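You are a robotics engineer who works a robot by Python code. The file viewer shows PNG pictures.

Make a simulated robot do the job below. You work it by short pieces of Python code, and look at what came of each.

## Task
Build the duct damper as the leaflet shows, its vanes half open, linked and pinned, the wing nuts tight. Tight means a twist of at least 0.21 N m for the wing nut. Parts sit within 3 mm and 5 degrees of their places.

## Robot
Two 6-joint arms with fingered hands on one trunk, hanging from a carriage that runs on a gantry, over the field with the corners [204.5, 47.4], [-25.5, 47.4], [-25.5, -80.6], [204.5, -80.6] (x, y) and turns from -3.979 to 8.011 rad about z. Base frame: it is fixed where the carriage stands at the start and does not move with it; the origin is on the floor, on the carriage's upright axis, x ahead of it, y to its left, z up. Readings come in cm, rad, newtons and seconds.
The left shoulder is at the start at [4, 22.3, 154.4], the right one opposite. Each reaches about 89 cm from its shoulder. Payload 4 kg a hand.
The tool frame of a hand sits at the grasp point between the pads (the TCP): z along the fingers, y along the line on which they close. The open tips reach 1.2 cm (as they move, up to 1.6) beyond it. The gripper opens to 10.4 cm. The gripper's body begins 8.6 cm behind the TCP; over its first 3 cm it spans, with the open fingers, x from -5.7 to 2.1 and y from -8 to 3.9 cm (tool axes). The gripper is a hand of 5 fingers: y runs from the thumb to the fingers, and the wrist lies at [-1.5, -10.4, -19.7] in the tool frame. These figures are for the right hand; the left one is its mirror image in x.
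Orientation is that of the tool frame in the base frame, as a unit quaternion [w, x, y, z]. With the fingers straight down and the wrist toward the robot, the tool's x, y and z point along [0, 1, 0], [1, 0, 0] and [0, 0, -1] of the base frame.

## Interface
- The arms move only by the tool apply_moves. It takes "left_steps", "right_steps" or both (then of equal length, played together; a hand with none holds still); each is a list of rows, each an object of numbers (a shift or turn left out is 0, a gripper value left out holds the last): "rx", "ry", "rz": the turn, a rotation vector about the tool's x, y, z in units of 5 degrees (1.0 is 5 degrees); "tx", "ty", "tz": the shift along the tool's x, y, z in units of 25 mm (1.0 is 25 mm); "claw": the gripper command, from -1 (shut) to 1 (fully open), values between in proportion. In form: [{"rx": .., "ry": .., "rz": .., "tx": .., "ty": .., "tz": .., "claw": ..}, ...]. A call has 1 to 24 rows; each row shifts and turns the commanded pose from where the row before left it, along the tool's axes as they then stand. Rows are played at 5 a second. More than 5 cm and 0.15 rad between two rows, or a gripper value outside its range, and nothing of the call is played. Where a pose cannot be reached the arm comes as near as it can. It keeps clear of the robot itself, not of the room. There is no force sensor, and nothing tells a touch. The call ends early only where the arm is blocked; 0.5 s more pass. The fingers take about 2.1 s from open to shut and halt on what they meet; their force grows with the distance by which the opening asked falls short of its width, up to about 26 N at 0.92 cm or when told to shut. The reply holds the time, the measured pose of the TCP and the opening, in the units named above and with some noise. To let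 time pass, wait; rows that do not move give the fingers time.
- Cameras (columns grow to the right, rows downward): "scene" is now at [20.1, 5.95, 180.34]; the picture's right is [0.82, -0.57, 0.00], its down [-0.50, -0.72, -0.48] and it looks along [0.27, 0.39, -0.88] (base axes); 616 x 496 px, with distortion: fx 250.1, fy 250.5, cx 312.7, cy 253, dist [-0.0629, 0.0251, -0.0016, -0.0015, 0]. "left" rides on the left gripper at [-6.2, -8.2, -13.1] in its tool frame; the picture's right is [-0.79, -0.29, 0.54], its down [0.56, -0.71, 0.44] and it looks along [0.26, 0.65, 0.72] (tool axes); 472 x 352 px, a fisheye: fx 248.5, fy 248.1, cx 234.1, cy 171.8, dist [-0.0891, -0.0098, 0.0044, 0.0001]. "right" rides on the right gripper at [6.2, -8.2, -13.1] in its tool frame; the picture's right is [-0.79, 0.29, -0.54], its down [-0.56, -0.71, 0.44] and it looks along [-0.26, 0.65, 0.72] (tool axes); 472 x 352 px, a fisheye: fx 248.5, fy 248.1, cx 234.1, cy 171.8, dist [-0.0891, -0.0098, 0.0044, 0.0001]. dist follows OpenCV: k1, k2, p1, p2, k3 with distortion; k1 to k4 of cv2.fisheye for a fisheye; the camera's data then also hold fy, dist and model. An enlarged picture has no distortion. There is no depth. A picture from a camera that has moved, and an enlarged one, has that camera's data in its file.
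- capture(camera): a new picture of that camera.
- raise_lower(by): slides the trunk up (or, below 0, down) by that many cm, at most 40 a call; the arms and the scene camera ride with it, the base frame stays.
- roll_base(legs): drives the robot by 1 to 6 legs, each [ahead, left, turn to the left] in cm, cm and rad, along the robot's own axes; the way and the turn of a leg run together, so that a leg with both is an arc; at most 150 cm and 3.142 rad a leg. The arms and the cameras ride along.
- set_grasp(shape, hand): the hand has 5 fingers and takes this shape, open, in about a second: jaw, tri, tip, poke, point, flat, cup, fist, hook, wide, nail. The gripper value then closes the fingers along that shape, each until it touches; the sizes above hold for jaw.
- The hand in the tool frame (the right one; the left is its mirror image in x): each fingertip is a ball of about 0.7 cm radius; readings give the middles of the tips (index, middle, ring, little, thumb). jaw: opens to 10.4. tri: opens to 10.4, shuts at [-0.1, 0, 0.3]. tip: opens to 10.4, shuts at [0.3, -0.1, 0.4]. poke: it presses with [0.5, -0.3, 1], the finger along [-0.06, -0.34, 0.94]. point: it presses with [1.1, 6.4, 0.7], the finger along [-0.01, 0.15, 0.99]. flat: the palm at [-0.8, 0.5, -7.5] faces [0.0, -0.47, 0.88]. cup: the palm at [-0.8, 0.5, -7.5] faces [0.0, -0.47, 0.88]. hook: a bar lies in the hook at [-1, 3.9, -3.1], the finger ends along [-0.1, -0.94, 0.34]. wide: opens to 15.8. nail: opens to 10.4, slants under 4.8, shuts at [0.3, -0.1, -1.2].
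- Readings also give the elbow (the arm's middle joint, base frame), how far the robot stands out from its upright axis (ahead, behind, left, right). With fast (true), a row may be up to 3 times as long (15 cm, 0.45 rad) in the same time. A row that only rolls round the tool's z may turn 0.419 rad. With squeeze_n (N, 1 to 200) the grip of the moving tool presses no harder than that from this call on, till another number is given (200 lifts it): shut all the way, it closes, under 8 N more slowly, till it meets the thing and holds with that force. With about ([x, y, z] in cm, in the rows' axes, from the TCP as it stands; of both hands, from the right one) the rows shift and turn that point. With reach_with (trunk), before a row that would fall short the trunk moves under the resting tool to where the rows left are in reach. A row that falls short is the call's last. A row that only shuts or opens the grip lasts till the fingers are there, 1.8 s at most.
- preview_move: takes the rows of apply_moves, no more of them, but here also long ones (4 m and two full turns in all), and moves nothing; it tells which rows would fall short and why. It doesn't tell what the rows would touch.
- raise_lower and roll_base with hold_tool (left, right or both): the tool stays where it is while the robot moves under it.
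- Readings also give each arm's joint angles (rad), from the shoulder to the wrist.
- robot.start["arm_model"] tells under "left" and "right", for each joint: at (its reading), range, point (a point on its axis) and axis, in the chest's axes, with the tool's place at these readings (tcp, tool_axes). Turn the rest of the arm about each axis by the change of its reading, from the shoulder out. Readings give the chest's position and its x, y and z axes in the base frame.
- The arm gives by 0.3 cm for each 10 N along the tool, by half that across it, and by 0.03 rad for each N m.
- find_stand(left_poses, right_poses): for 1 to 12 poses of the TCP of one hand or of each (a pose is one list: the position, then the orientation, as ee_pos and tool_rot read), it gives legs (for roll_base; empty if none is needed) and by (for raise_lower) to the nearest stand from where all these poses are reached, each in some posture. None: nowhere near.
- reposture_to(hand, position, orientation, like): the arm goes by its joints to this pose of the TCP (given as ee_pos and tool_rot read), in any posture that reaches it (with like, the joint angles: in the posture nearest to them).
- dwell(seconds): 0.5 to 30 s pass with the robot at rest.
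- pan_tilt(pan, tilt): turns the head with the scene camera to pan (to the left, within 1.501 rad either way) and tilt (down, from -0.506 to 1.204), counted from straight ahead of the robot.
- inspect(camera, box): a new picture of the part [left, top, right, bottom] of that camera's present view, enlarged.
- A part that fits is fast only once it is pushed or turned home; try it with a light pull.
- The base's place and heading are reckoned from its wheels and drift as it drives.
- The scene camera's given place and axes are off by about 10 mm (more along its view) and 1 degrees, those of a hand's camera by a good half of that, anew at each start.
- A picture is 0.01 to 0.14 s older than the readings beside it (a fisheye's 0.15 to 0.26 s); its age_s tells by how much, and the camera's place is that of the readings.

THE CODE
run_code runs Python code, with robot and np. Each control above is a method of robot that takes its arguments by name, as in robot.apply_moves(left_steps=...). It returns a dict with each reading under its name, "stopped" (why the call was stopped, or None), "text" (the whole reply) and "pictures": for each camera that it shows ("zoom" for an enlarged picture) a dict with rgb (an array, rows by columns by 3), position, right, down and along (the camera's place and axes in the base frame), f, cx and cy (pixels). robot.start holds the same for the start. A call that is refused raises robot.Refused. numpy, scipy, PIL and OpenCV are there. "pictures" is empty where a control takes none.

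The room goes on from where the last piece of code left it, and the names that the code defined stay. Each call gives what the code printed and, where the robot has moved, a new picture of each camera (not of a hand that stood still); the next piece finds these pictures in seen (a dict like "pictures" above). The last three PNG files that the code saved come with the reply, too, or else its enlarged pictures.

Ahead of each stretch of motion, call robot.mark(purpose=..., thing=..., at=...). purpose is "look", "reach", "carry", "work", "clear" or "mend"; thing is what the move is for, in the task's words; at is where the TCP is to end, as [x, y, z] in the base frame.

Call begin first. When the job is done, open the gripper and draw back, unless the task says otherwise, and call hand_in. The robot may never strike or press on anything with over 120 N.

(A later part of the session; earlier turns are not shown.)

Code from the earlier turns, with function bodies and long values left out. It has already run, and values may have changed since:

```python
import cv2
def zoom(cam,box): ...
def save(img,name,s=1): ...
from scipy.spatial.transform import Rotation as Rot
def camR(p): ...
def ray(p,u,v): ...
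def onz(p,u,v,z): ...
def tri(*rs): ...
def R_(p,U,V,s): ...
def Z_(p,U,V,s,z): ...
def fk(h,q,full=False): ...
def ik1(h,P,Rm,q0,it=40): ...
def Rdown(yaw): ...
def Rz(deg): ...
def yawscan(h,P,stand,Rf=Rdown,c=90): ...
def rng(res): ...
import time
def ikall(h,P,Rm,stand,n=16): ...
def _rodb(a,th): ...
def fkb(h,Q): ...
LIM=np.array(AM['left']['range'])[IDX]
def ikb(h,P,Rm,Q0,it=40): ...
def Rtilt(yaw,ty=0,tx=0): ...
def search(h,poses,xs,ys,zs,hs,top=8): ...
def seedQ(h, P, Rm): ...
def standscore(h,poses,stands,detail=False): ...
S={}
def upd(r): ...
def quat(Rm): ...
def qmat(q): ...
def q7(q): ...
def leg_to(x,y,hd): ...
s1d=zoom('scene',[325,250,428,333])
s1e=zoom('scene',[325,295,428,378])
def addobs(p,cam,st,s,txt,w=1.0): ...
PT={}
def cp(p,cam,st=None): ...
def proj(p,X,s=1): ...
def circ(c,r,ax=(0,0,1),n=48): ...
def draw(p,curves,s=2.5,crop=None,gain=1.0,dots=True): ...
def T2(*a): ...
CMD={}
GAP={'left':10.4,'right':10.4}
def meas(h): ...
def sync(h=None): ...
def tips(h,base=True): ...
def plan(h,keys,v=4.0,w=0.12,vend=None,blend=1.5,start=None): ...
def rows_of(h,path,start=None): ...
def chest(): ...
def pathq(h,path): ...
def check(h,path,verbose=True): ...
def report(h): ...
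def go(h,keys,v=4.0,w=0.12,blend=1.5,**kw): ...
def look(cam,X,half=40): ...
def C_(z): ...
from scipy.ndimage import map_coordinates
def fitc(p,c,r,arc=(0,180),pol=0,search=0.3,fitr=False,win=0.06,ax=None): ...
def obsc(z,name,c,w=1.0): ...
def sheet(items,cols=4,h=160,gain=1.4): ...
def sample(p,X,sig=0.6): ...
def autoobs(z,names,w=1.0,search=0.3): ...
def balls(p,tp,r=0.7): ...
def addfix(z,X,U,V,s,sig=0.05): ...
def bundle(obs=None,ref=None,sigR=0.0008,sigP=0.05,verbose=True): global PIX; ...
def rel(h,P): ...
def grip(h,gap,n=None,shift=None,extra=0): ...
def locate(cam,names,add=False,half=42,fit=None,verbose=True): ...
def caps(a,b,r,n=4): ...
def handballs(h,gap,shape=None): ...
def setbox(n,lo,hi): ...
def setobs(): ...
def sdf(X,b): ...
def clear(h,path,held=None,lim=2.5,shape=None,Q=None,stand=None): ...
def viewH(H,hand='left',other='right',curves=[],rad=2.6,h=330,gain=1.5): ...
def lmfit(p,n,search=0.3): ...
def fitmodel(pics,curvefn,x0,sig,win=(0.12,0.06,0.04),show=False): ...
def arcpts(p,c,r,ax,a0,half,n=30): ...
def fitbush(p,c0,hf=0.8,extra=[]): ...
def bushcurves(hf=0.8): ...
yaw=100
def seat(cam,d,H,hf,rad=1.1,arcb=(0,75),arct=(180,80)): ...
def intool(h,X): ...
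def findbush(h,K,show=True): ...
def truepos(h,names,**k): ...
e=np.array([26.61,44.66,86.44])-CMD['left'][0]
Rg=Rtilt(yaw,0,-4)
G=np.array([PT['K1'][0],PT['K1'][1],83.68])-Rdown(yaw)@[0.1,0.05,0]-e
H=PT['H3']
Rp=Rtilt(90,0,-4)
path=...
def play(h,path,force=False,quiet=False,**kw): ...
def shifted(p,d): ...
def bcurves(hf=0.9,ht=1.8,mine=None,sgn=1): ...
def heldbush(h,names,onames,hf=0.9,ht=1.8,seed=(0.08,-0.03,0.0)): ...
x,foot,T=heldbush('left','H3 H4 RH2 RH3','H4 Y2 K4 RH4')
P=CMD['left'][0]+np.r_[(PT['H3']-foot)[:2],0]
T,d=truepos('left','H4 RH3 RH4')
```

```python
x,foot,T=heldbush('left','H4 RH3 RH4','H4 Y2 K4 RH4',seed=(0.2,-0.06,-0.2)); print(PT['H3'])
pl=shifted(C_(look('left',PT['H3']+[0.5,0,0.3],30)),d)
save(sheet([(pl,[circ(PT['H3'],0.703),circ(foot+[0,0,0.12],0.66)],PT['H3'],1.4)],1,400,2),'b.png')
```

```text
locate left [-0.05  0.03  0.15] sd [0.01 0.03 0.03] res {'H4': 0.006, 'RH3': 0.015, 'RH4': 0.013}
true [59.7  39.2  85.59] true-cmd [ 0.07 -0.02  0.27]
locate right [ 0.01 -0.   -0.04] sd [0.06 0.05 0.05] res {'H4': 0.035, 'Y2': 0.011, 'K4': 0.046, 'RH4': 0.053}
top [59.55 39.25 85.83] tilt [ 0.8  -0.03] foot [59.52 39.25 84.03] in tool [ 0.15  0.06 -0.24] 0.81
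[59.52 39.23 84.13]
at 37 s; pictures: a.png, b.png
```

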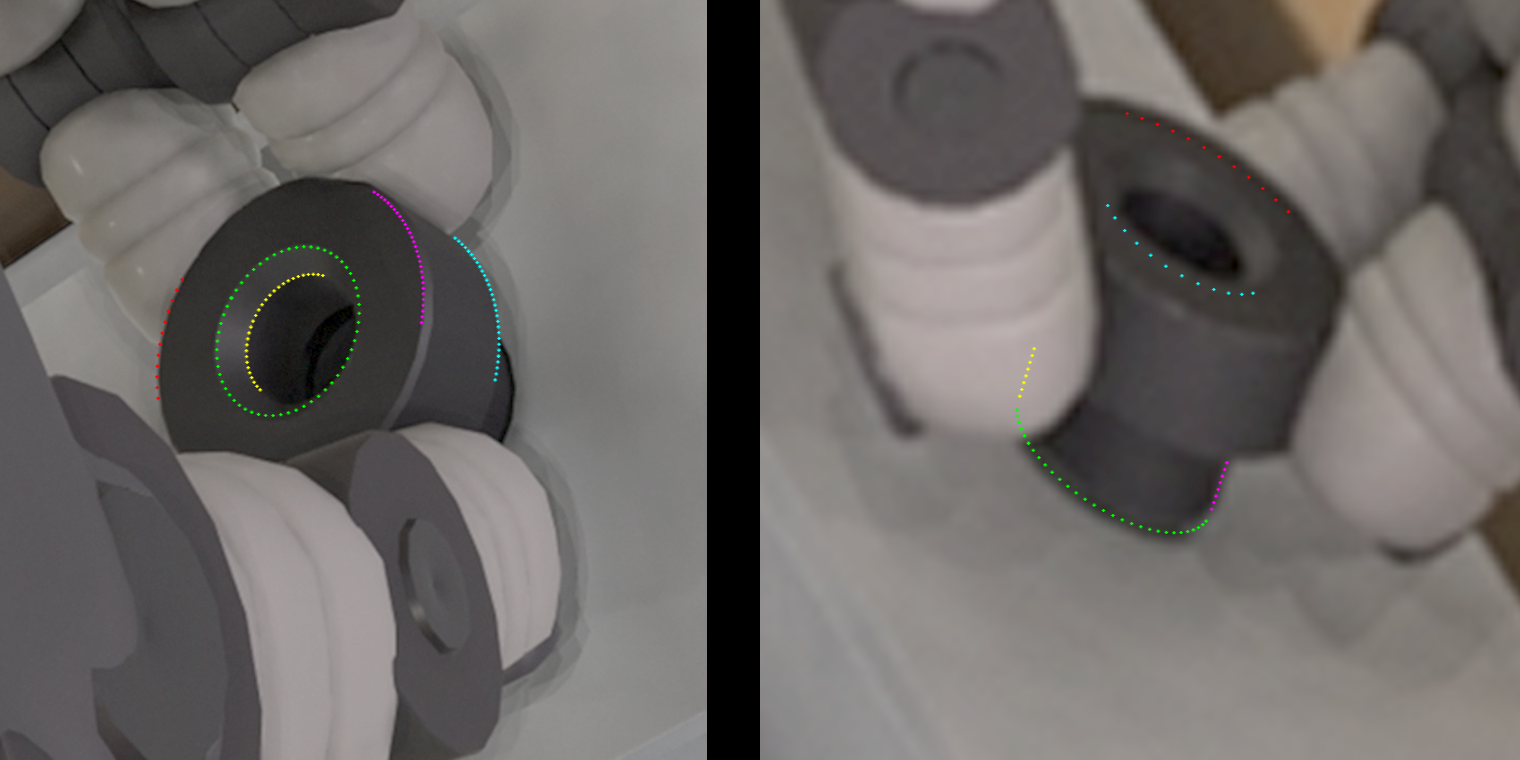

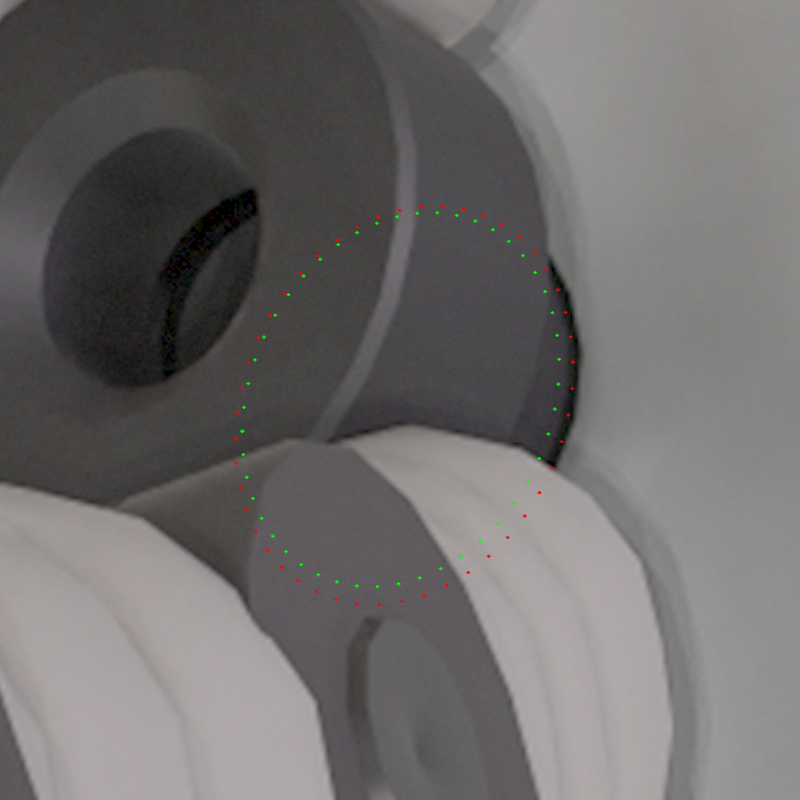

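```python
robot.mark(purpose='mend',thing='black bush 2 caught on the rim',at=[59.7,39.2,85.4])
P,Rm=CMD['left']
play('left',[(P+[0.04,0,0.25],Rm,None),(P+[0.09,0.01,0.22],Rm,None),(P+[0.09,0.01,0.0],Rm,None)])
x,foot,T=heldbush('left','H4 RH3 RH4','H4 Y2 K4 RH4',seed=(0.15,0.06,-0.2))
```

```text
left t 37.4 P [59.75 39.23 85.46] dP [0.02 0.   0.14] dR [-0.22 -0.11 -0.23] gap 1.26 chest z 142.44
locate left [-0.11  0.02 -0.09] sd [0.01 0.03 0.03] res {'H4': 0.012, 'RH3': 0.01, 'RH4': 0.017}
true [59.64 39.25 85.37] true-cmd [-0.08  0.02  0.05]
locate right [ 0.02 -0.04 -0.05] sd [0.06 0.05 0.05] res {'H4': 0.02, 'Y2': 0.015, 'K4': 0.055, 'RH4': 0.058}
top [59.52 39.23 85.71] tilt [ 0.19 -0.29] foot [59.52 39.24 83.91] in tool [ 0.12  0.01 -0.34] 0.61
at 37 s; pictures: scene, a.png
```

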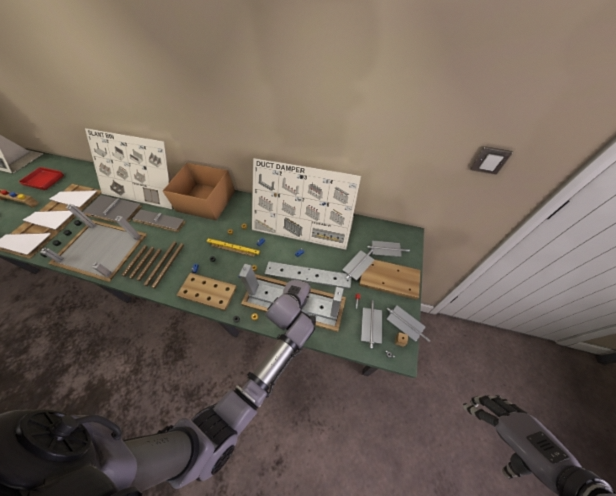

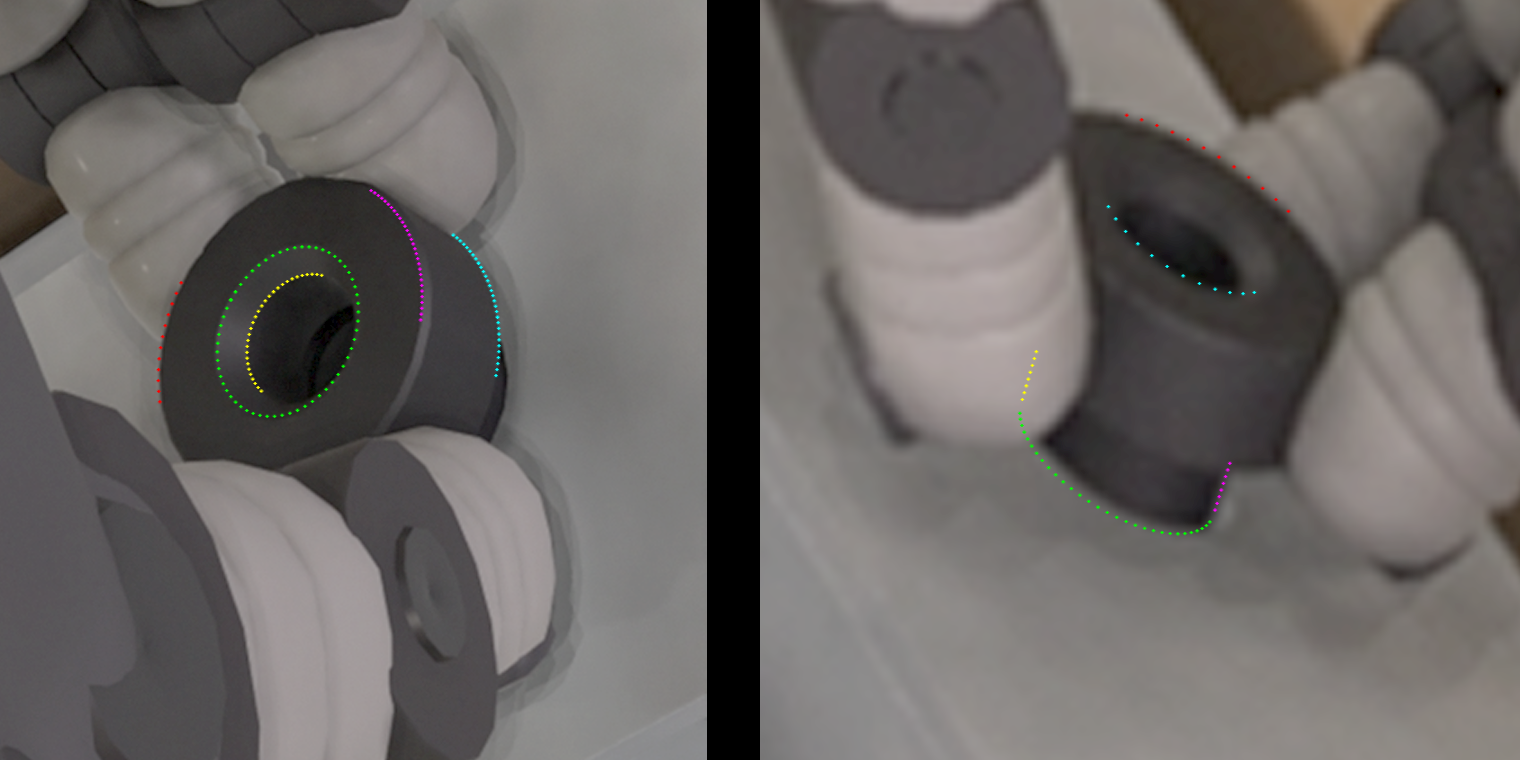

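```python
robot.mark(purpose='clear',thing='black bush 2',at=[59.6,39.2,87.5])
P,Rm=CMD['left']
play('left',[(P+[0,0,0.05],Rm,3.0),(P+[0,0,0.8],Rm,3.0)],quiet=True)
z=look('right',PT['H3']+[0,0,0.8],30); save(sheet([(C_(z),[circ(PT['H3']+[0,0,0.87],1.1)],PT['H3']+[0,0,0.8],2.6)],1,250),'a.png')
K=PT['K2'].copy(); K[2]=83.68; yaw=112; Rg=Rtilt(yaw,0,-4); off=Rdown(yaw)@[0.1,0.05,0]
path=plan('left',[(P+[-0.3,0,5],None,3.4,3),((55,38.5,100),None),((46,38,104.5),Rtilt(100,0,-4)),((30,42,103.5),Rg),(K-off+[1,0,9],None),(K-off+[0,0,3.2],None,None,2),(K-off+[0,0,2.6],None,None,0.6)],v=4.5)
check('left',path); clear('left',path)
```

```text
rows 19 err 0.02 margins [0.84 0.32 0.38 2.51 0.58 1.83] min|q6| 0.55 max dq [0.11 0.19 0.2  0.1  0.13 0.17] end q [ 0.15  0.67  0.92  0.34 -0.55  0.55]
clear {'fingers-frame': (2.4, 0), 'thumb-frame': (2.1, 0)}
at 39 s; pictures: scene, left, a.png
```

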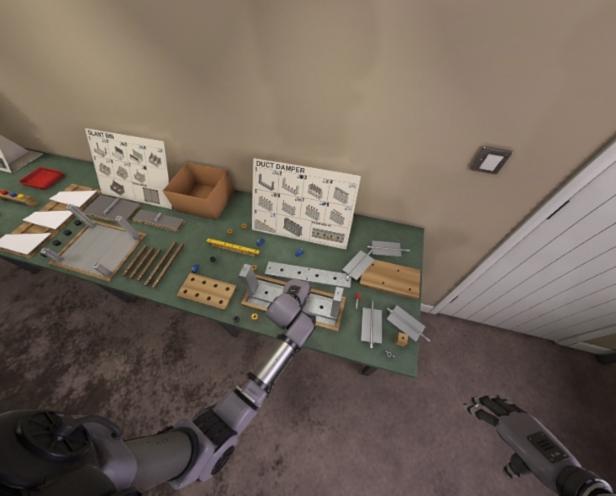

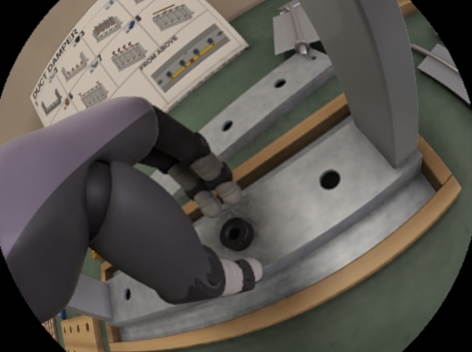

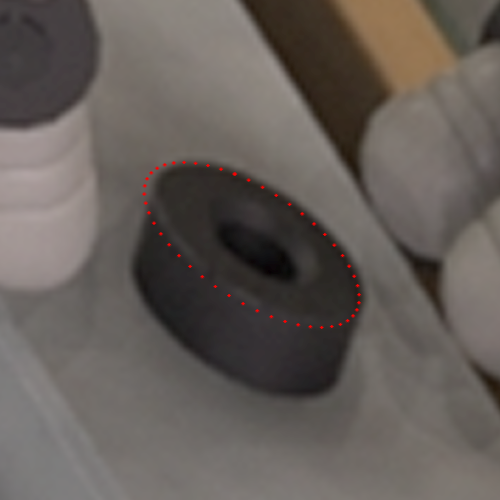

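```python
robot.mark(purpose='reach',thing='black bush 3',at=[float(a) for a in K])
play('left',path)
T,d=truepos('left','K2 Y3 Y1',add=True); e=T-CMD['left'][0]
z=look('left',PT['K2'],45); c=fitc(shifted(C_(z),d),PT['K2'],1.1,(180,85),0)[0]; print(c); save(sheet([(shifted(C_(z),d),[circ(c,1.1)],c,2.2)],1,200,1.6),'a.png')
```

```text
left t 43.2 P [19.04 47.35 86.22] dP [ 0.26 -0.03 -0.06] dR [-0.2  -0.35 -0.09] gap 3.23 chest z 142.44
poor Y3 0.032 0.65
poor Y1 0.042 0.6833333333333333
locate left [-0.15  0.18  0.16] sd [0.05 0.03 0.08] res {'K2': 0.01}
true [18.89 47.53 86.38] true-cmd [0.11 0.15 0.1 ]
[18.66 47.4  83.64]
at 43 s; pictures: scene, left, a.png
```

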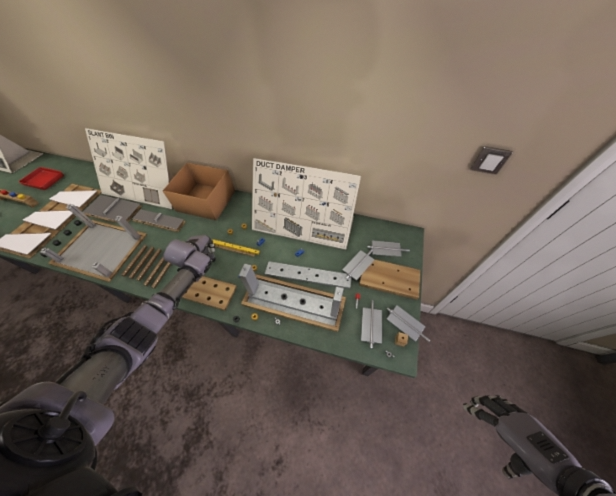

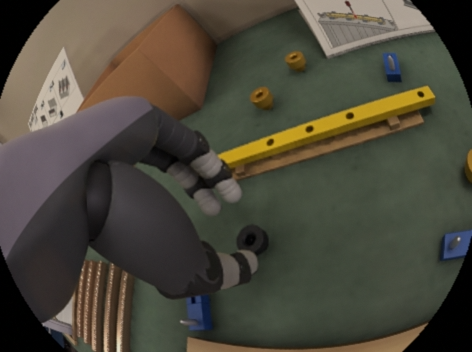

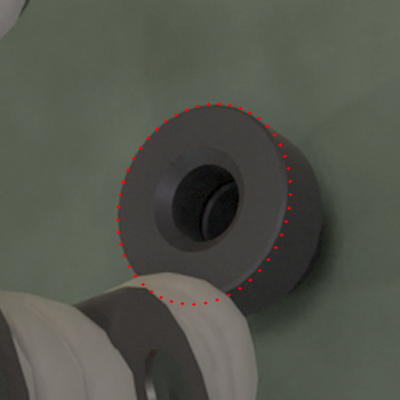

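```python
lk1=look('left',PT['L3'],100)
G=np.array([PT['K2'][0],PT['K2'][1],83.75])-Rdown(yaw)@[0.12,0.02,0]-e*0.8
go('left',[(G+[0,0,0.8],Rg,None,1.2),(G,None,None,0.5)],blend=0,quiet=True)
grip('left',0,12)
H=PT['H4']; Rp=Rtilt(84,0,-4); Ht=H-Rdown(84)@[0.15,0,0]-[0.08,0.03,0]
robot.mark(purpose='carry',thing='black bush 3',at=[float(H[0]),float(H[1]),85.5])
path=plan('left',[(G+[0,0,2.5],None,None,1.2),(G+[2,-1,11],None),((31,42,104),None),((48,39,104.5),Rp),((61,38.5,100),None),((Ht[0]-0.8,Ht[1],92),None),((Ht[0],Ht[1],87.4),None,None,1.6),((Ht[0],Ht[1],86.7),None,None,0.5)],v=4.5)
check('left',path); clear('left',[(p,r,2.) for p,r,g in path],held=([[0,0,1.2]],[0.7]))
```

```text
left t 46.0 P [18.76 47.36 83.71] dP [0.06 0.06 0.04] dR [-0.22 -0.23 -0.08] gap 1.3 chest z 142.44
[[-0.67, 1.36, 0.44], [0.97, 1.52, 0.32], [2.58, -0.71, -6.03], [4.25, -1.04, -6.61], [0.12, -1.48, 0.3]]
rows 22 err 0.02 margins [0.86 0.18 0.38 2.44 0.63 1.85] min|q6| 0.48 max dq [0.12 0.22 0.23 0.15 0.13 0.19] end q [ 0.06 -0.21  1.45 -0.43 -0.83  0.33]
clear {'fingers-bench': (1.3, 0), 'thumb-bench': (1.1, 0), 'held-bench': (0.4, 0), 'held-postL': (2.1, 9), 'fingers-postR': (1.3, 21), 'palm-postR': (1.3, 21), 'fingers-frame': (1.5, 21), 'thumb-frame': (1.3, 21), 'held-frame': (0.6, 21), 'held-tray': (1.3, 21), 'fingers-tray': (2.2, 21), 'thumb-tray': (2.0, 21)}
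at 46 s; pictures: scene, left, 253_zoom.png
```

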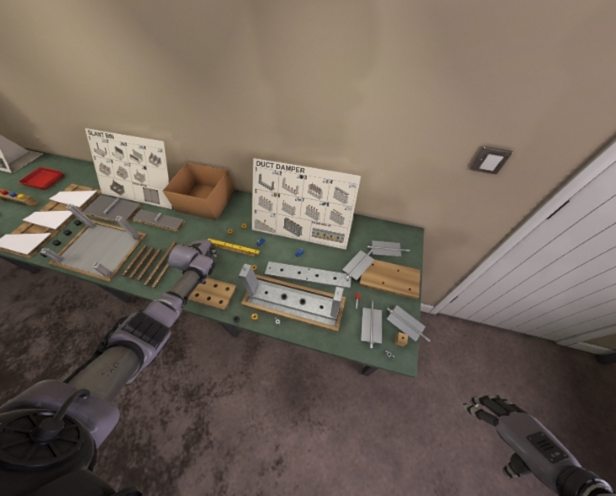

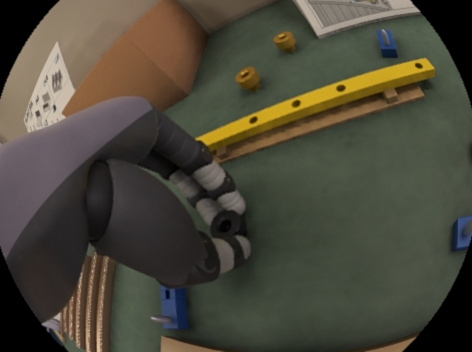

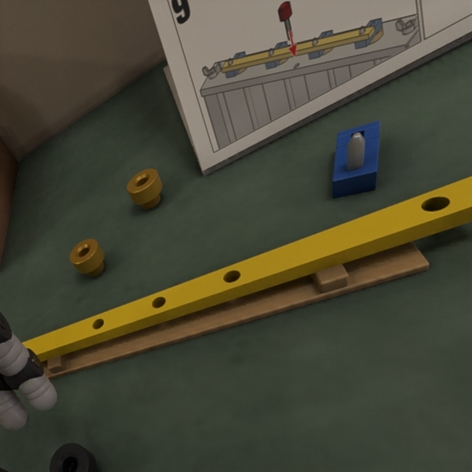

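```python
play('left',path)
x,foot,T=heldbush('left','H4 RH3 RH4','Y2 K4 RH4 H1',seed=(0.15,0.05,0.0)); print(PT['H4'])
```

```text
NOTE ["left hand out of reach, approached as far as the arm can: row 17 (row 17: the arm would meet the robot's body; short by 4.0 cm and 0.0 rad)"]
left t 49.9 P [63.61 38.49 96.05] dP [-2.98 -0.73  9.35] dR [-0.1  -0.12 -0.31] gap 1.34 chest z 142.44
locate left [ 0.02  0.04 -0.  ] sd [0.02 0.04 0.05] res {'H4': 0.007, 'RH3': 0.011, 'RH4': 0.008}
true [63.63 38.53 96.05] true-cmd [-2.96 -0.69  9.35]
locate right [ 0.05 -0.   -0.04] sd [0.06 0.05 0.04] res {'Y2': 0.007, 'K4': 0.034, 'RH4': 0.042, 'H1': 0.011}
top [63.69 38.29 96.26] tilt [ 24.04 -40.26] foot [63.11 39.26 94.87] in tool [-0.09 -0.22 -0.23] 0.52
[66.52 39.26 84.11]
at 50 s; pictures: scene, left, a.png
```

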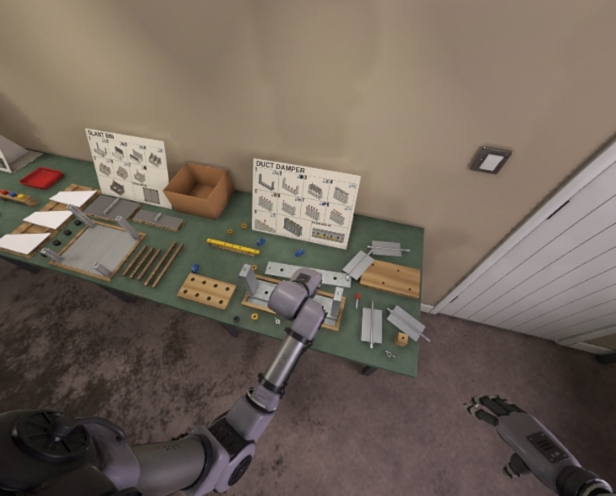

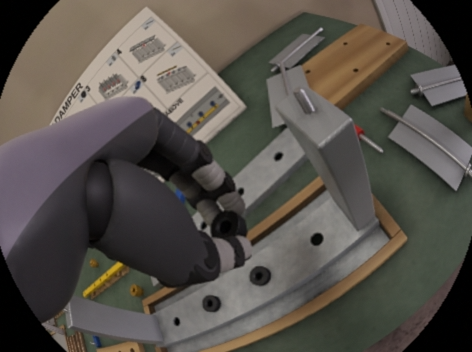

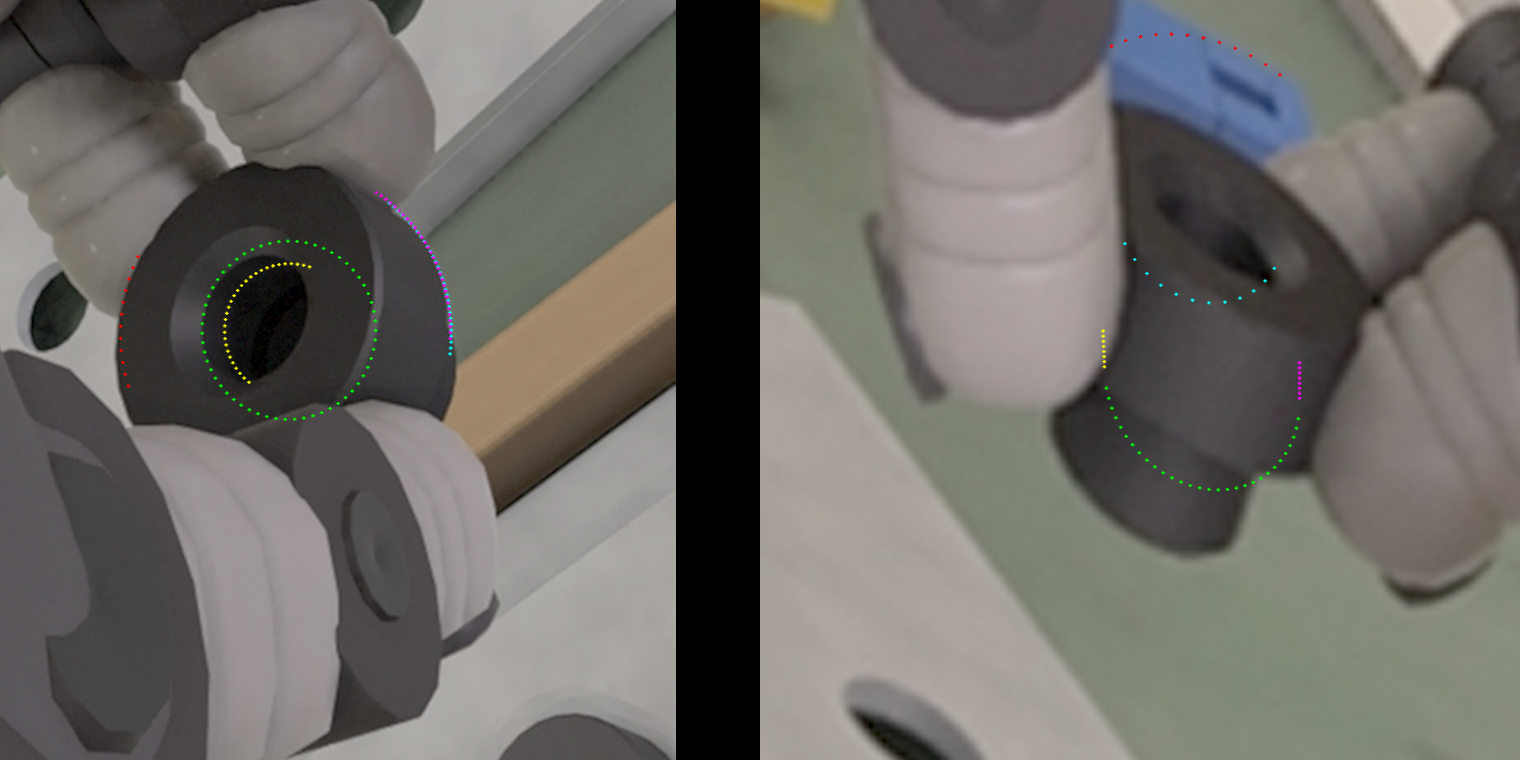

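```python
def cmdpose(h):
    r=robot.preview_move(**{h+'_steps':[{'tz':0}]}); F=np.array(r[h+' fingertips at the last pose, as now bent (base frame)']); t=np.array(S[h+'_fingertips']); Rm=meas(h)[1]
    return (F-t@Rm.T).mean(0)
print(cmdpose('left'),meas('left')[0],path[15][0],path[16][0],S['left_joint angles'])
CMD['left']=(cmdpose('left'),Rp)
def prev(h,path):
    for i in range(0,min(len(path),24),24):
        r=robot.preview_move(**{h+'_steps':rows_of(h,path[:24])}); t=r['text'].split('\n'); return [l for l in t if 'fingertips' not in l]
for yw in(78,72,66,60):
    R2=Rtilt(yw,0,-4); pa=plan('left',[((Ht[0]-0.8,Ht[1],92),R2),((Ht[0],Ht[1],85.3),None,None,1.6)])
    print(yw,prev('left',pa),pathq('left',pa)[:,1].min()); clear('left',[(p,r,3.) for p,r,g in pa],lim=1.5)
```

```text
[63.31 38.66 96.12] [63.61 38.49 96.05] [63.19 38.83 96.34] [65.29 39.14 92.73] [0.033, -0.199, 0.0, 1.812, -0.323, -1.136, 0.175]
78 ['every row is in reach'] -0.19429245318840702
clear {'fingers-postR': (1.0, 6), 'palm-postR': (1.1, 6), 'fingers-frame': (0.1, 6), 'thumb-frame': (-0.2, 6), 'thumb-tray': (0.5, 6), 'fingers-tray': (0.8, 6)}
72 ['every row is in reach'] -0.18305235456588875
clear {'fingers-postR': (0.7, 6), 'palm-postR': (1.0, 6), 'fingers-frame': (0.1, 6), 'thumb-frame': (-0.2, 6), 'thumb-tray': (0.5, 6), 'fingers-tray': (0.8, 6)}
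66 ['every row is in reach'] -0.1791682622583444
clear {'fingers-postR': (0.3, 7), 'palm-postR': (0.8, 7), 'fingers-frame': (0.1, 7), 'thumb-frame': (-0.2, 7), 'thumb-tray': (0.5, 7), 'fingers-tray': (0.8, 7)}
60 ['every row is in reach'] -0.17728185074245584
clear {'fingers-postR': (-0.1, 8), 'palm-postR': (0.7, 8), 'fingers-frame': (0.1, 8), 'thumb-frame': (-0.2, 8), 'thumb-tray': (0.5, 8), 'fingers-tray': (0.8, 8)}
at 50 s; pictures: scene
```

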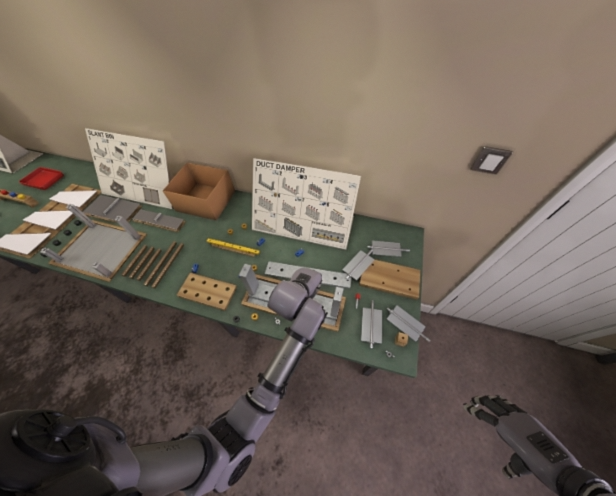

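```python
def edgescore(p,curves,cap=12.0,img=None):
    img=cv2.GaussianBlur(p['rgb'].astype(np.float32),(0,0),1.0) if img is None else img; out=[]
    U=[];N=[]
    for X,pol in curves:
        uv=proj(p,X); t=np.gradient(uv,axis=0); t/=np.linalg.norm(t,axis=1)[:,None]+1e-9; U.append(uv); N.append(np.stack([t[:,1],-t[:,0]],1))
    return np.vstack(U),np.vstack(N),img
def coarse(p,curves,c,rad=0.35,cap=8.0):
    "best shift of the curves in the picture, as a 3D shift across the line of sight"
    U,N,img=edgescore(p,curves); dep=(c-p['position'])@p['along']; sc=p['f']/dep; o=np.arange(-rad,rad+1e-6,0.015)*sc
    O=np.stack(np.meshgrid(o,o),-1).reshape(-1,1,2); dl=max(1.2,0.015*sc)
    f=lambda V:np.stack([map_coordinates(img[:,:,k],[V[...,1],V[...,0]],order=1,mode='nearest') for k in range(3)],-1)
    g=np.linalg.norm(f(U+O+dl*N)-f(U+O-dl*N),axis=-1); s=np.minimum(g,cap).mean(1); b=O[s.argmax(),0]/sc
    return b[0]*p['right']+b[1]*p['down']
def heldbush(h,names,onames,hf=0.9,ht=1.8,seed=(0.12,0.0,-0.05),oc=None):
    o=oc or('right' if h=='left' else 'left'); T,d=truepos(h,names); Rm=meas(h)[1]; c0=T+Rm@np.array(seed)
    p=shifted(C_(look(h,c0-d,42)),d); f=bcurves(hf,ht,h,1 if h=='left' else -1)
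    x=np.r_[c0,0,0]; x[:3]+=coarse(p,[f(x,p)[i] for i in(0,1,3,4)],c0)
    x,s_,e=fitmodel([p],f,x,[.1,.1,.1,.08,.08],win=(0.05,0.04,0.03)); pics=[p]
    v=x[:3]-p['position']; x[:3]+=v*(c0[2]-x[2])/v[2]
    if onames:
        do,_=locate(o,onames); q=shifted(C_(look(o,c0,30)),do); pics.append(q)
        x,s_,e=fitmodel(pics,f,x,[.2,.2,.2,.08,.08],win=(0.12,0.07,0.04))
    ax=np.array([x[3],x[4],1.]); foot=x[:3]-ht*ax/np.linalg.norm(ax)
    print('top',x[:3],'tilt',np.degrees(x[3:]),'foot',foot,'in tool',Rm.T@(x[:3]-T),round(e,2))
    save(sheet([(q,[c for c,_ in f(x,q)],x[:3]-[0,0,1.1],2.6) for q in pics],2,340,1.7),'a.png')
    return x,foot,T
x,foot,T=heldbush('left','H4 RH3 RH4','Y2 K4 RH4 H1')
```

```text
locate left [ 0.02  0.04 -0.  ] sd [0.02 0.04 0.05] res {'H4': 0.007, 'RH3': 0.011, 'RH4': 0.008}
true [63.63 38.53 96.05] true-cmd [ 0.32 -0.13 -0.08]
locate right [ 0.04  0.   -0.04] sd [0.06 0.05 0.04] res {'Y2': 0.011, 'K4': 0.04, 'RH4': 0.041, 'H1': 0.017}
top [63.35 38.8  96.07] tilt [ 0.76 -1.91] foot [63.33 38.86 94.27] in tool [ 0.31  0.24 -0.01] 0.68
at 50 s; pictures: a.png
```

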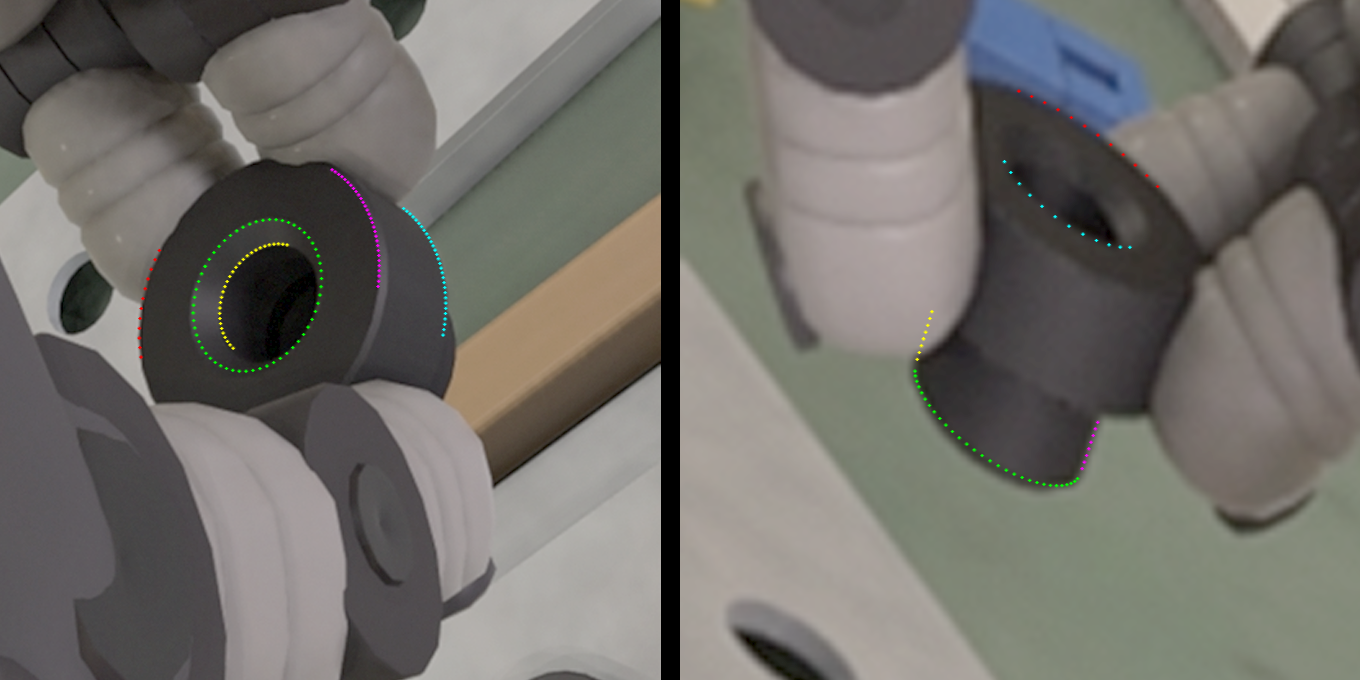

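```python
def play(h,path,force=False,quiet=False,**kw):
    for i in range(0,len(path),24):
        ch=path[i:i+24]
        if not force:
            t=prev(h,ch)
            if t!=['every row is in reach']: print(t); check(h,path); raise RuntimeError('path not reachable')
        r=upd(robot.apply_moves(**{h+'_steps':rows_of(h,ch)},**kw))
        CMD[h]=(ch[-1][0].copy(),ch[-1][1].copy())
        for c in ch:
            if c[2] is not None: GAP[h]=c[2]
        extra=[l for l in r['text'].split('\n') if l.split(':')[0] not in robot.start and l.strip() and 'joints allow' not in l]
        if extra: print('NOTE',extra)
        if r.get('stopped') or extra: report(h); raise RuntimeError('move ended early')
    if not quiet: report(h)
    return r
Rm=meas('left')[1]; ft=Rm.T@(foot-T); axt=Rm.T@np.array([x[3],x[4],1.])
Rp=Rtilt(74,0,-4); a=Rp@axt; corr=Rot.from_rotvec(0.7*np.cross(a/np.linalg.norm(a),[0,0,1])).as_matrix(); Rp=corr@Rp
Tg=PT['H4']+[0,0,0.45]-Rp@ft
robot.mark(purpose='carry',thing='black bush 3',at=[float(Tg[0]),float(Tg[1]),85.5])
path=plan('left',[(Tg+[-1.0,0,5.5],Rp),(Tg+[0,0,0.6],None,None,1.8),(Tg,None,None,0.4)])
clear('left',[(p,r,2.) for p,r,g in path],lim=1.5); play('left',path)
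print(cmdpose('left'))
x,foot,T=heldbush('left','H4 RH3 RH4','Y2 K4 RH4 H1',seed=(0.31,0.24,0)); print(PT['H4'])
```

```text
clear {'fingers-postR': (0.6, 5), 'palm-postR': (0.9, 4), 'fingers-frame': (1.1, 6), 'thumb-frame': (1.0, 6)}
left t 51.8 P [66.73 38.82 86.31] dP [-0.02 -0.11 -0.04] dR [ 0.21 -0.05  0.1 ] gap 1.31 chest z 142.44
[66.8  38.95 86.35]
poor RH3 0.032 0.7166666666666667
locate left [0.11 0.09 0.03] sd [0.02 0.04 0.04] res {'H4': 0.011, 'RH4': 0.019}
true [66.84 38.91 86.34] true-cmd [ 0.09 -0.01 -0.01]
locate right [ 0.04 -0.01 -0.03] sd [0.06 0.05 0.04] res {'Y2': 0.015, 'K4': 0.041, 'RH4': 0.05, 'H1': 0.002}
top [66.71 39.3  86.33] tilt [2.73 0.83] foot [66.62 39.27 84.53] in tool [0.23 0.33 0.02] 0.47
[66.52 39.26 84.11]
at 52 s; pictures: scene, left, a.png
```

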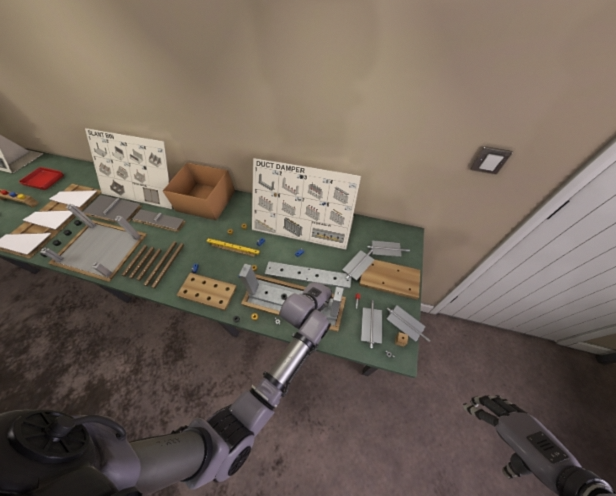

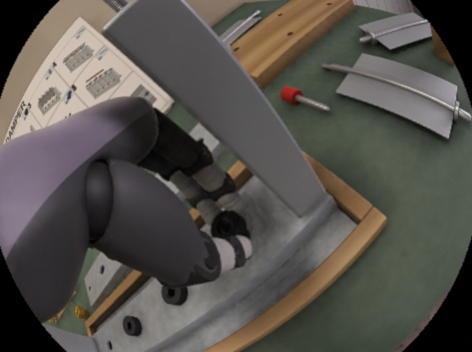

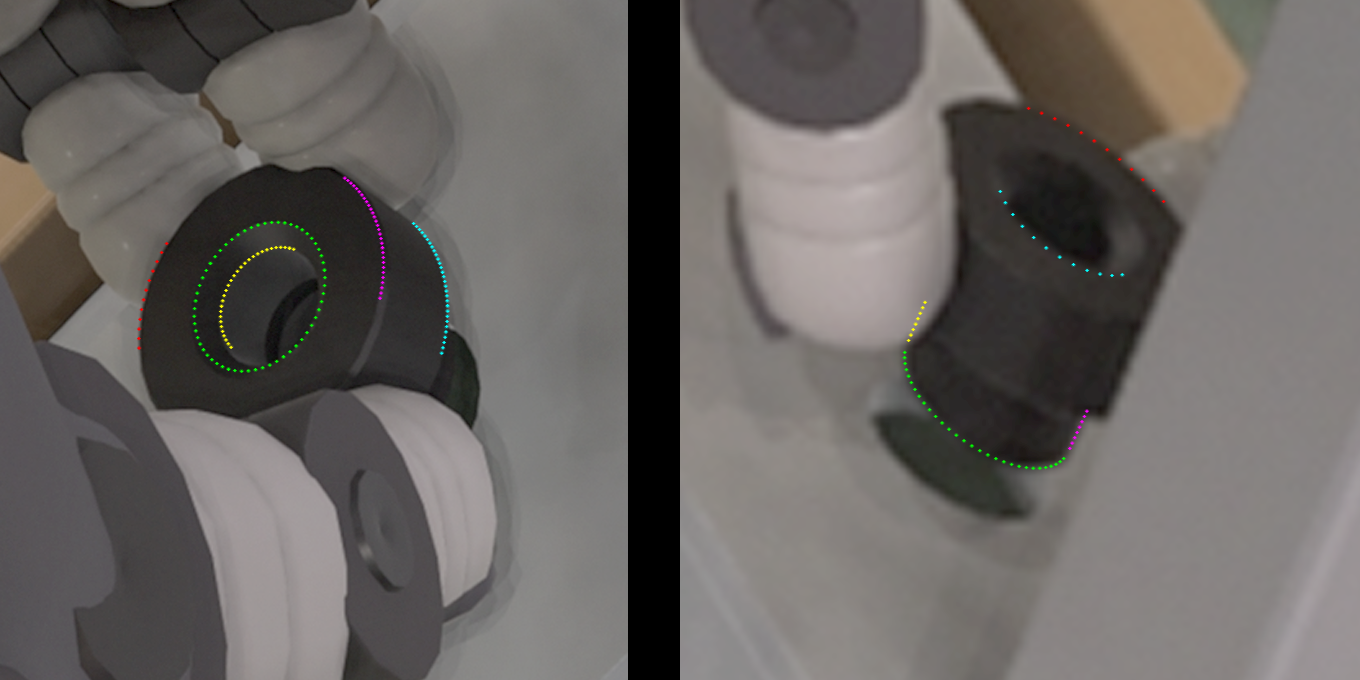

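```python
dl_=T-meas('left')[0]; pl=shifted(C_(look('left',PT['H4'],35)),dl_); do,_=locate('right','Y2 K4 RH4 H1'); pr=shifted(C_(look('right',PT['H4'],30)),do)
cl=fitc(pl,PT['H4'],0.703,(25,35),1,0.15); cr=fitc(pr,PT['H4'],0.703,(0,80),1,0.2); print(cl,cr)
save(sheet([(q,[circ(PT['H4'],0.703),circ(foot+[0,0,0.12],0.66)],PT['H4'],1.6) for q in(pl,pr)],2,340,1.9),'a.png')
```

```text
locate right [ 0.04 -0.01 -0.03] sd [0.06 0.05 0.04] res {'Y2': 0.013, 'K4': 0.042, 'RH4': 0.05, 'H1': 0.002}
(array([66.53, 39.26, 84.11]), 0.703, 0.003422028712031784, 0.9333333333333333) (array([66.57, 39.27, 84.11]), 0.703, 0.009605441989044797, 0.9166666666666666)
at 52 s; pictures: a.png
```

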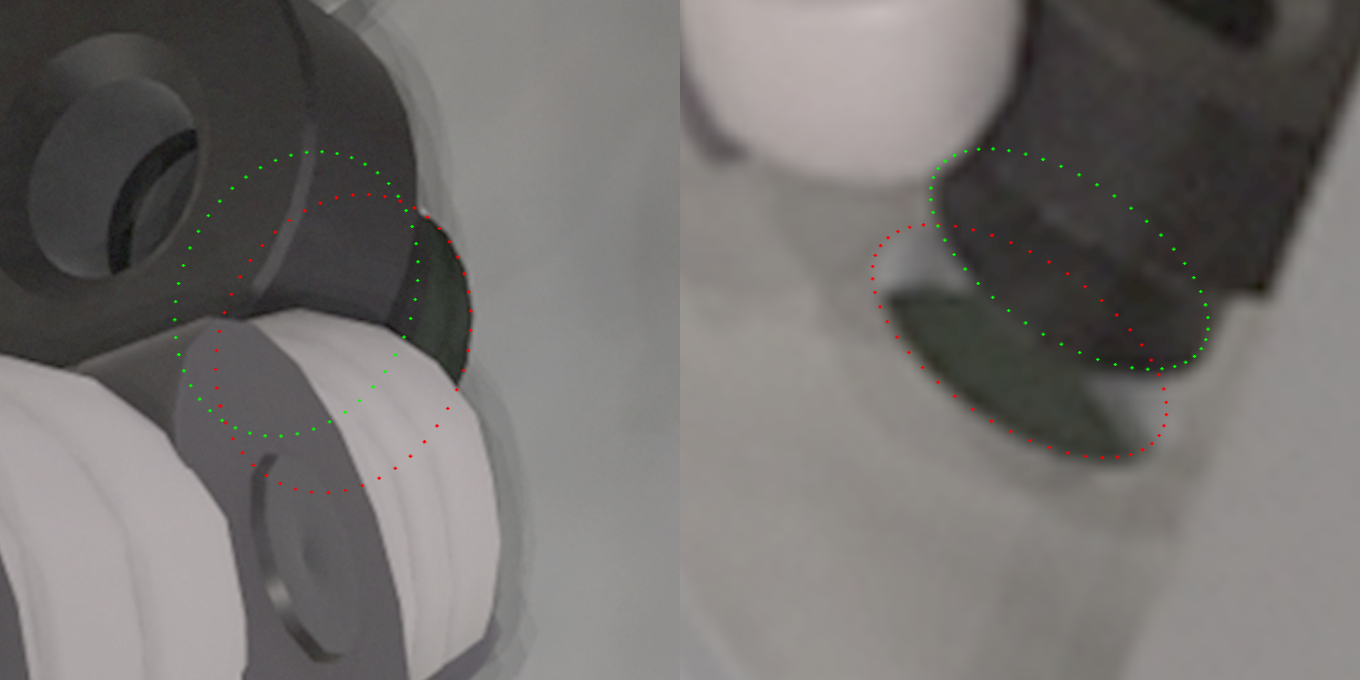

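```python
P,Rm=CMD['left']; P=P+[-0.08,-0.01,0]
play('left',[(P+[0,0,-0.2],Rm,None),(P+[0,0,-0.55],Rm,None),(P+[0,0,-0.92],Rm,None)])
pr=shifted(C_(look('right',PT['H4'],30)),do); f=bcurves(0.9,1.8,'left')
xx=x.copy(); xx[:3]+=[-0.08,0,-0.9]
save(sheet([(pr,[circ(PT['H4'],0.703)]+[c for c,_ in f(xx,pr)][:1],PT['H4']+[0,0,.7],2.2)],2,300,1.9),'a.png')
```

```text
left t 52.8 P [66.66 39.   85.49] dP [-0.01  0.08  0.06] dR [ 0.21 -0.05  0.1 ] gap 1.31 chest z 142.44
at 53 s; pictures: scene, left, a.png
```

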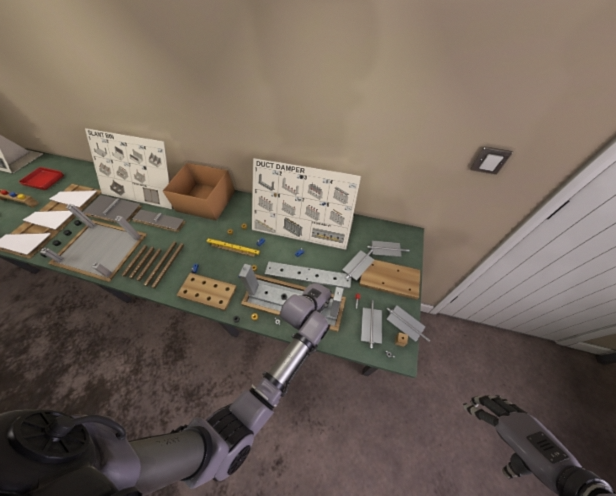

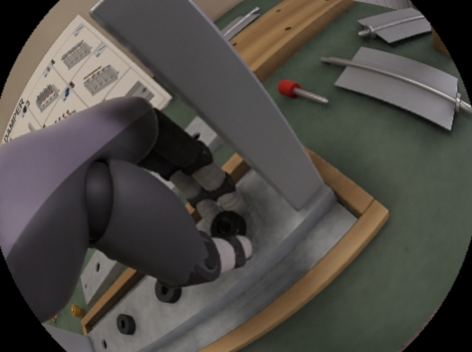

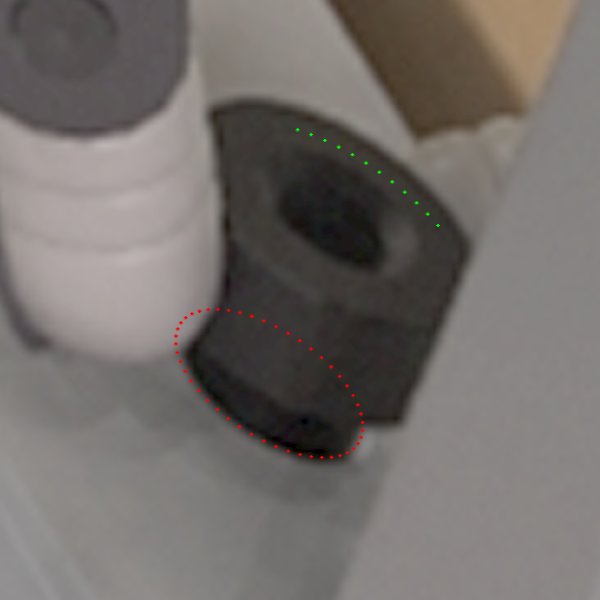

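```python
VN={}
for n,(f1,f2,t1,t2) in dict(A=('Afb','Aff','Atb','Atf'),B=('Bfl','Bfr','Btl','Btr'),C=('Cfb','Cff','Ctb','Ctf'),D=('Dfl','Dfr','Dtl','Dtr')).items():
    f=(PT[f1]+PT[f2])/2; t=(PT[t1]+PT[t2])/2; a=(t-f)/np.linalg.norm(t-f); b=(PT[f2]-PT[f1]+PT[t2]-PT[t1])/2
    VN[n]=dict(f=f,t=t,a=a,b=b/np.linalg.norm(b)); print(n,f,t,'len',np.linalg.norm(t-f).round(2),'wid',np.linalg.norm(b).round(2),'dir',np.degrees(np.arctan2(a[1],a[0])).round(1),a,b)
def along(n,p,U,V,s):
    o,d=R_(p,U,V,s); v=VN[n]; t=np.linalg.lstsq(np.stack([v['a'],-d],1),o-v['f'],rcond=None)[0]; return round(t[0],2)
pe=cp(s1e,'scene',1); pd_=cp(s1d,'scene',1)
print('A foot',along('A',pd_,553,180,2.5),'collar',along('A',pd_,607,182,2.5),'flat',along('A',pd_,1080,224,2.5),'tip',along('A',pd_,1126,228,2.5))
print('C foot',along('C',pe,800,354,2.5),'flat',along('C',pe,1328,773,2.5),'tip',along('C',pe,1376,808,2.5))
LIM[1,0]=-0.17
def vaneposes(yA,yB,yC,yD,yP):
    ps=[]
    for n,y in zip('ABCD',(yA,yB,yC,yD)):
        v=VN[n]; ps+=[(v['t']+v['a']*2+[0,0,0.5],Rdown(y)),(v['f']+v['a']*4+[0,0,18],Rdown(y))]
    return ps+[(PT['H1']+[0,0,17],Rdown(yP)),(PT['H4']+[0,0,17],Rdown(yP))]
t0=time.time()
for h,cfg,xs,hs in(('right',(100,154,64,187,225),range(35,85,10),(90,105,120,135)),('right',(100,154,64,187,135),range(25,75,10),(75,90,105,120)),('left',(100,154,64,7,45),range(55,115,10),(20,35,50,65))):
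    print(h,cfg); search(h,vaneposes(*cfg),xs,range(-10,31,10),(135,145,155),hs,4)
print(time.time()-t0)
```

```text
A [80.27 70.82 82.81] [91.96 73.09 82.4 ] len 11.91 wid 6.78 dir 11.0 [ 0.98  0.19 -0.03] [ 1.29 -6.66 -0.02]
B [73.52 54.75 84.05] [78.77 65.38 84.39] len 11.86 wid 6.78 dir 63.7 [0.44 0.9  0.03] [ 6.09 -2.98 -0.01]
C [91.2  44.68 82.78] [101.9   39.51  82.26] len 11.9 wid 6.75 dir -25.8 [ 0.9  -0.43 -0.04] [-2.96 -6.06 -0.04]
D [85.7  32.29 82.75] [84.29 44.08 82.42] len 11.88 wid 6.79 dir 96.8 [-0.12  0.99 -0.03] [6.74 0.82 0.02]
A foot -2.09 collar -0.42 flat 14.3 tip 15.73
C foot -2.1 flat 14.26 tip 15.62
right (100, 154, 64, 187, 225)
(75, 0, 155, 135) -3.61 [-3.4  0.7 -1.2  0.7  0.4  0.3  0.6  0.2 -3.6  0.3]
(65, 0, 155, 135) -5.67 [-5.7  0.5 -3.7  0.4  0.2  0.   0.7 -4.9  0.1  0.5]
(75, 0, 145, 135) -6.31 [ 0.3  0.8  0.7  0.5  0.2  0.1  0.7 -5.9 -6.3  0.1]
(75, -10, 145, 135) -7.1 [-4.4  0.8 -2.8  0.8  0.4 -1.9  0.8 -7.1  0.1  0.2]
right (100, 154, 64, 187, 135)
(25, 30, 145, 75) -9.42 [-9.3  0.8 -2.2  0.5 -3.5 -7.3  0.2  0.4 -7.3 -9.4]
(35, 20, 155, 90) -12.3 [-11.1   0.7  -6.8   0.8  -2.7   0.1  -3.7   0.4 -12.3   0.2]
(55, -10, 145, 120) -12.52 [-12.5   0.5 -10.8   0.8   0.2 -10.8   0.5  -3.7  -7.3   0.3]
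(25, 20, 145, 75) -13.4 [-13.4   0.6  -8.8   0.3  -3.6   0.3  -5.3   0.2  -3.3  -1.5]
left (100, 154, 64, 7, 45)
(105, -10, 145, 65) -15.02 [ -9.4   0.5  -6.5   0.4   0.    0.4   0.7   0.4  -8.4 -15. ]
(95, -10, 135, 65) -17.6 [ -5.3   0.4  -5.    0.1 -14.8  -1.8   0.6   0.2 -13.5 -17.6]
(105, -10, 135, 65) -24.96 [ -3.4   0.6  -0.2   0.1  -0.6   0.2   0.8  -5.9 -23.7 -25. ]
(55, 0, 135, 35) -25.33 [ -6.1   0.3  -1.2  -6.1 -25.3 -24.3   0.1 -16.  -24.   -5. ]
7.693176031112671
at 53 s; pictures: none, as the robot has not moved
```

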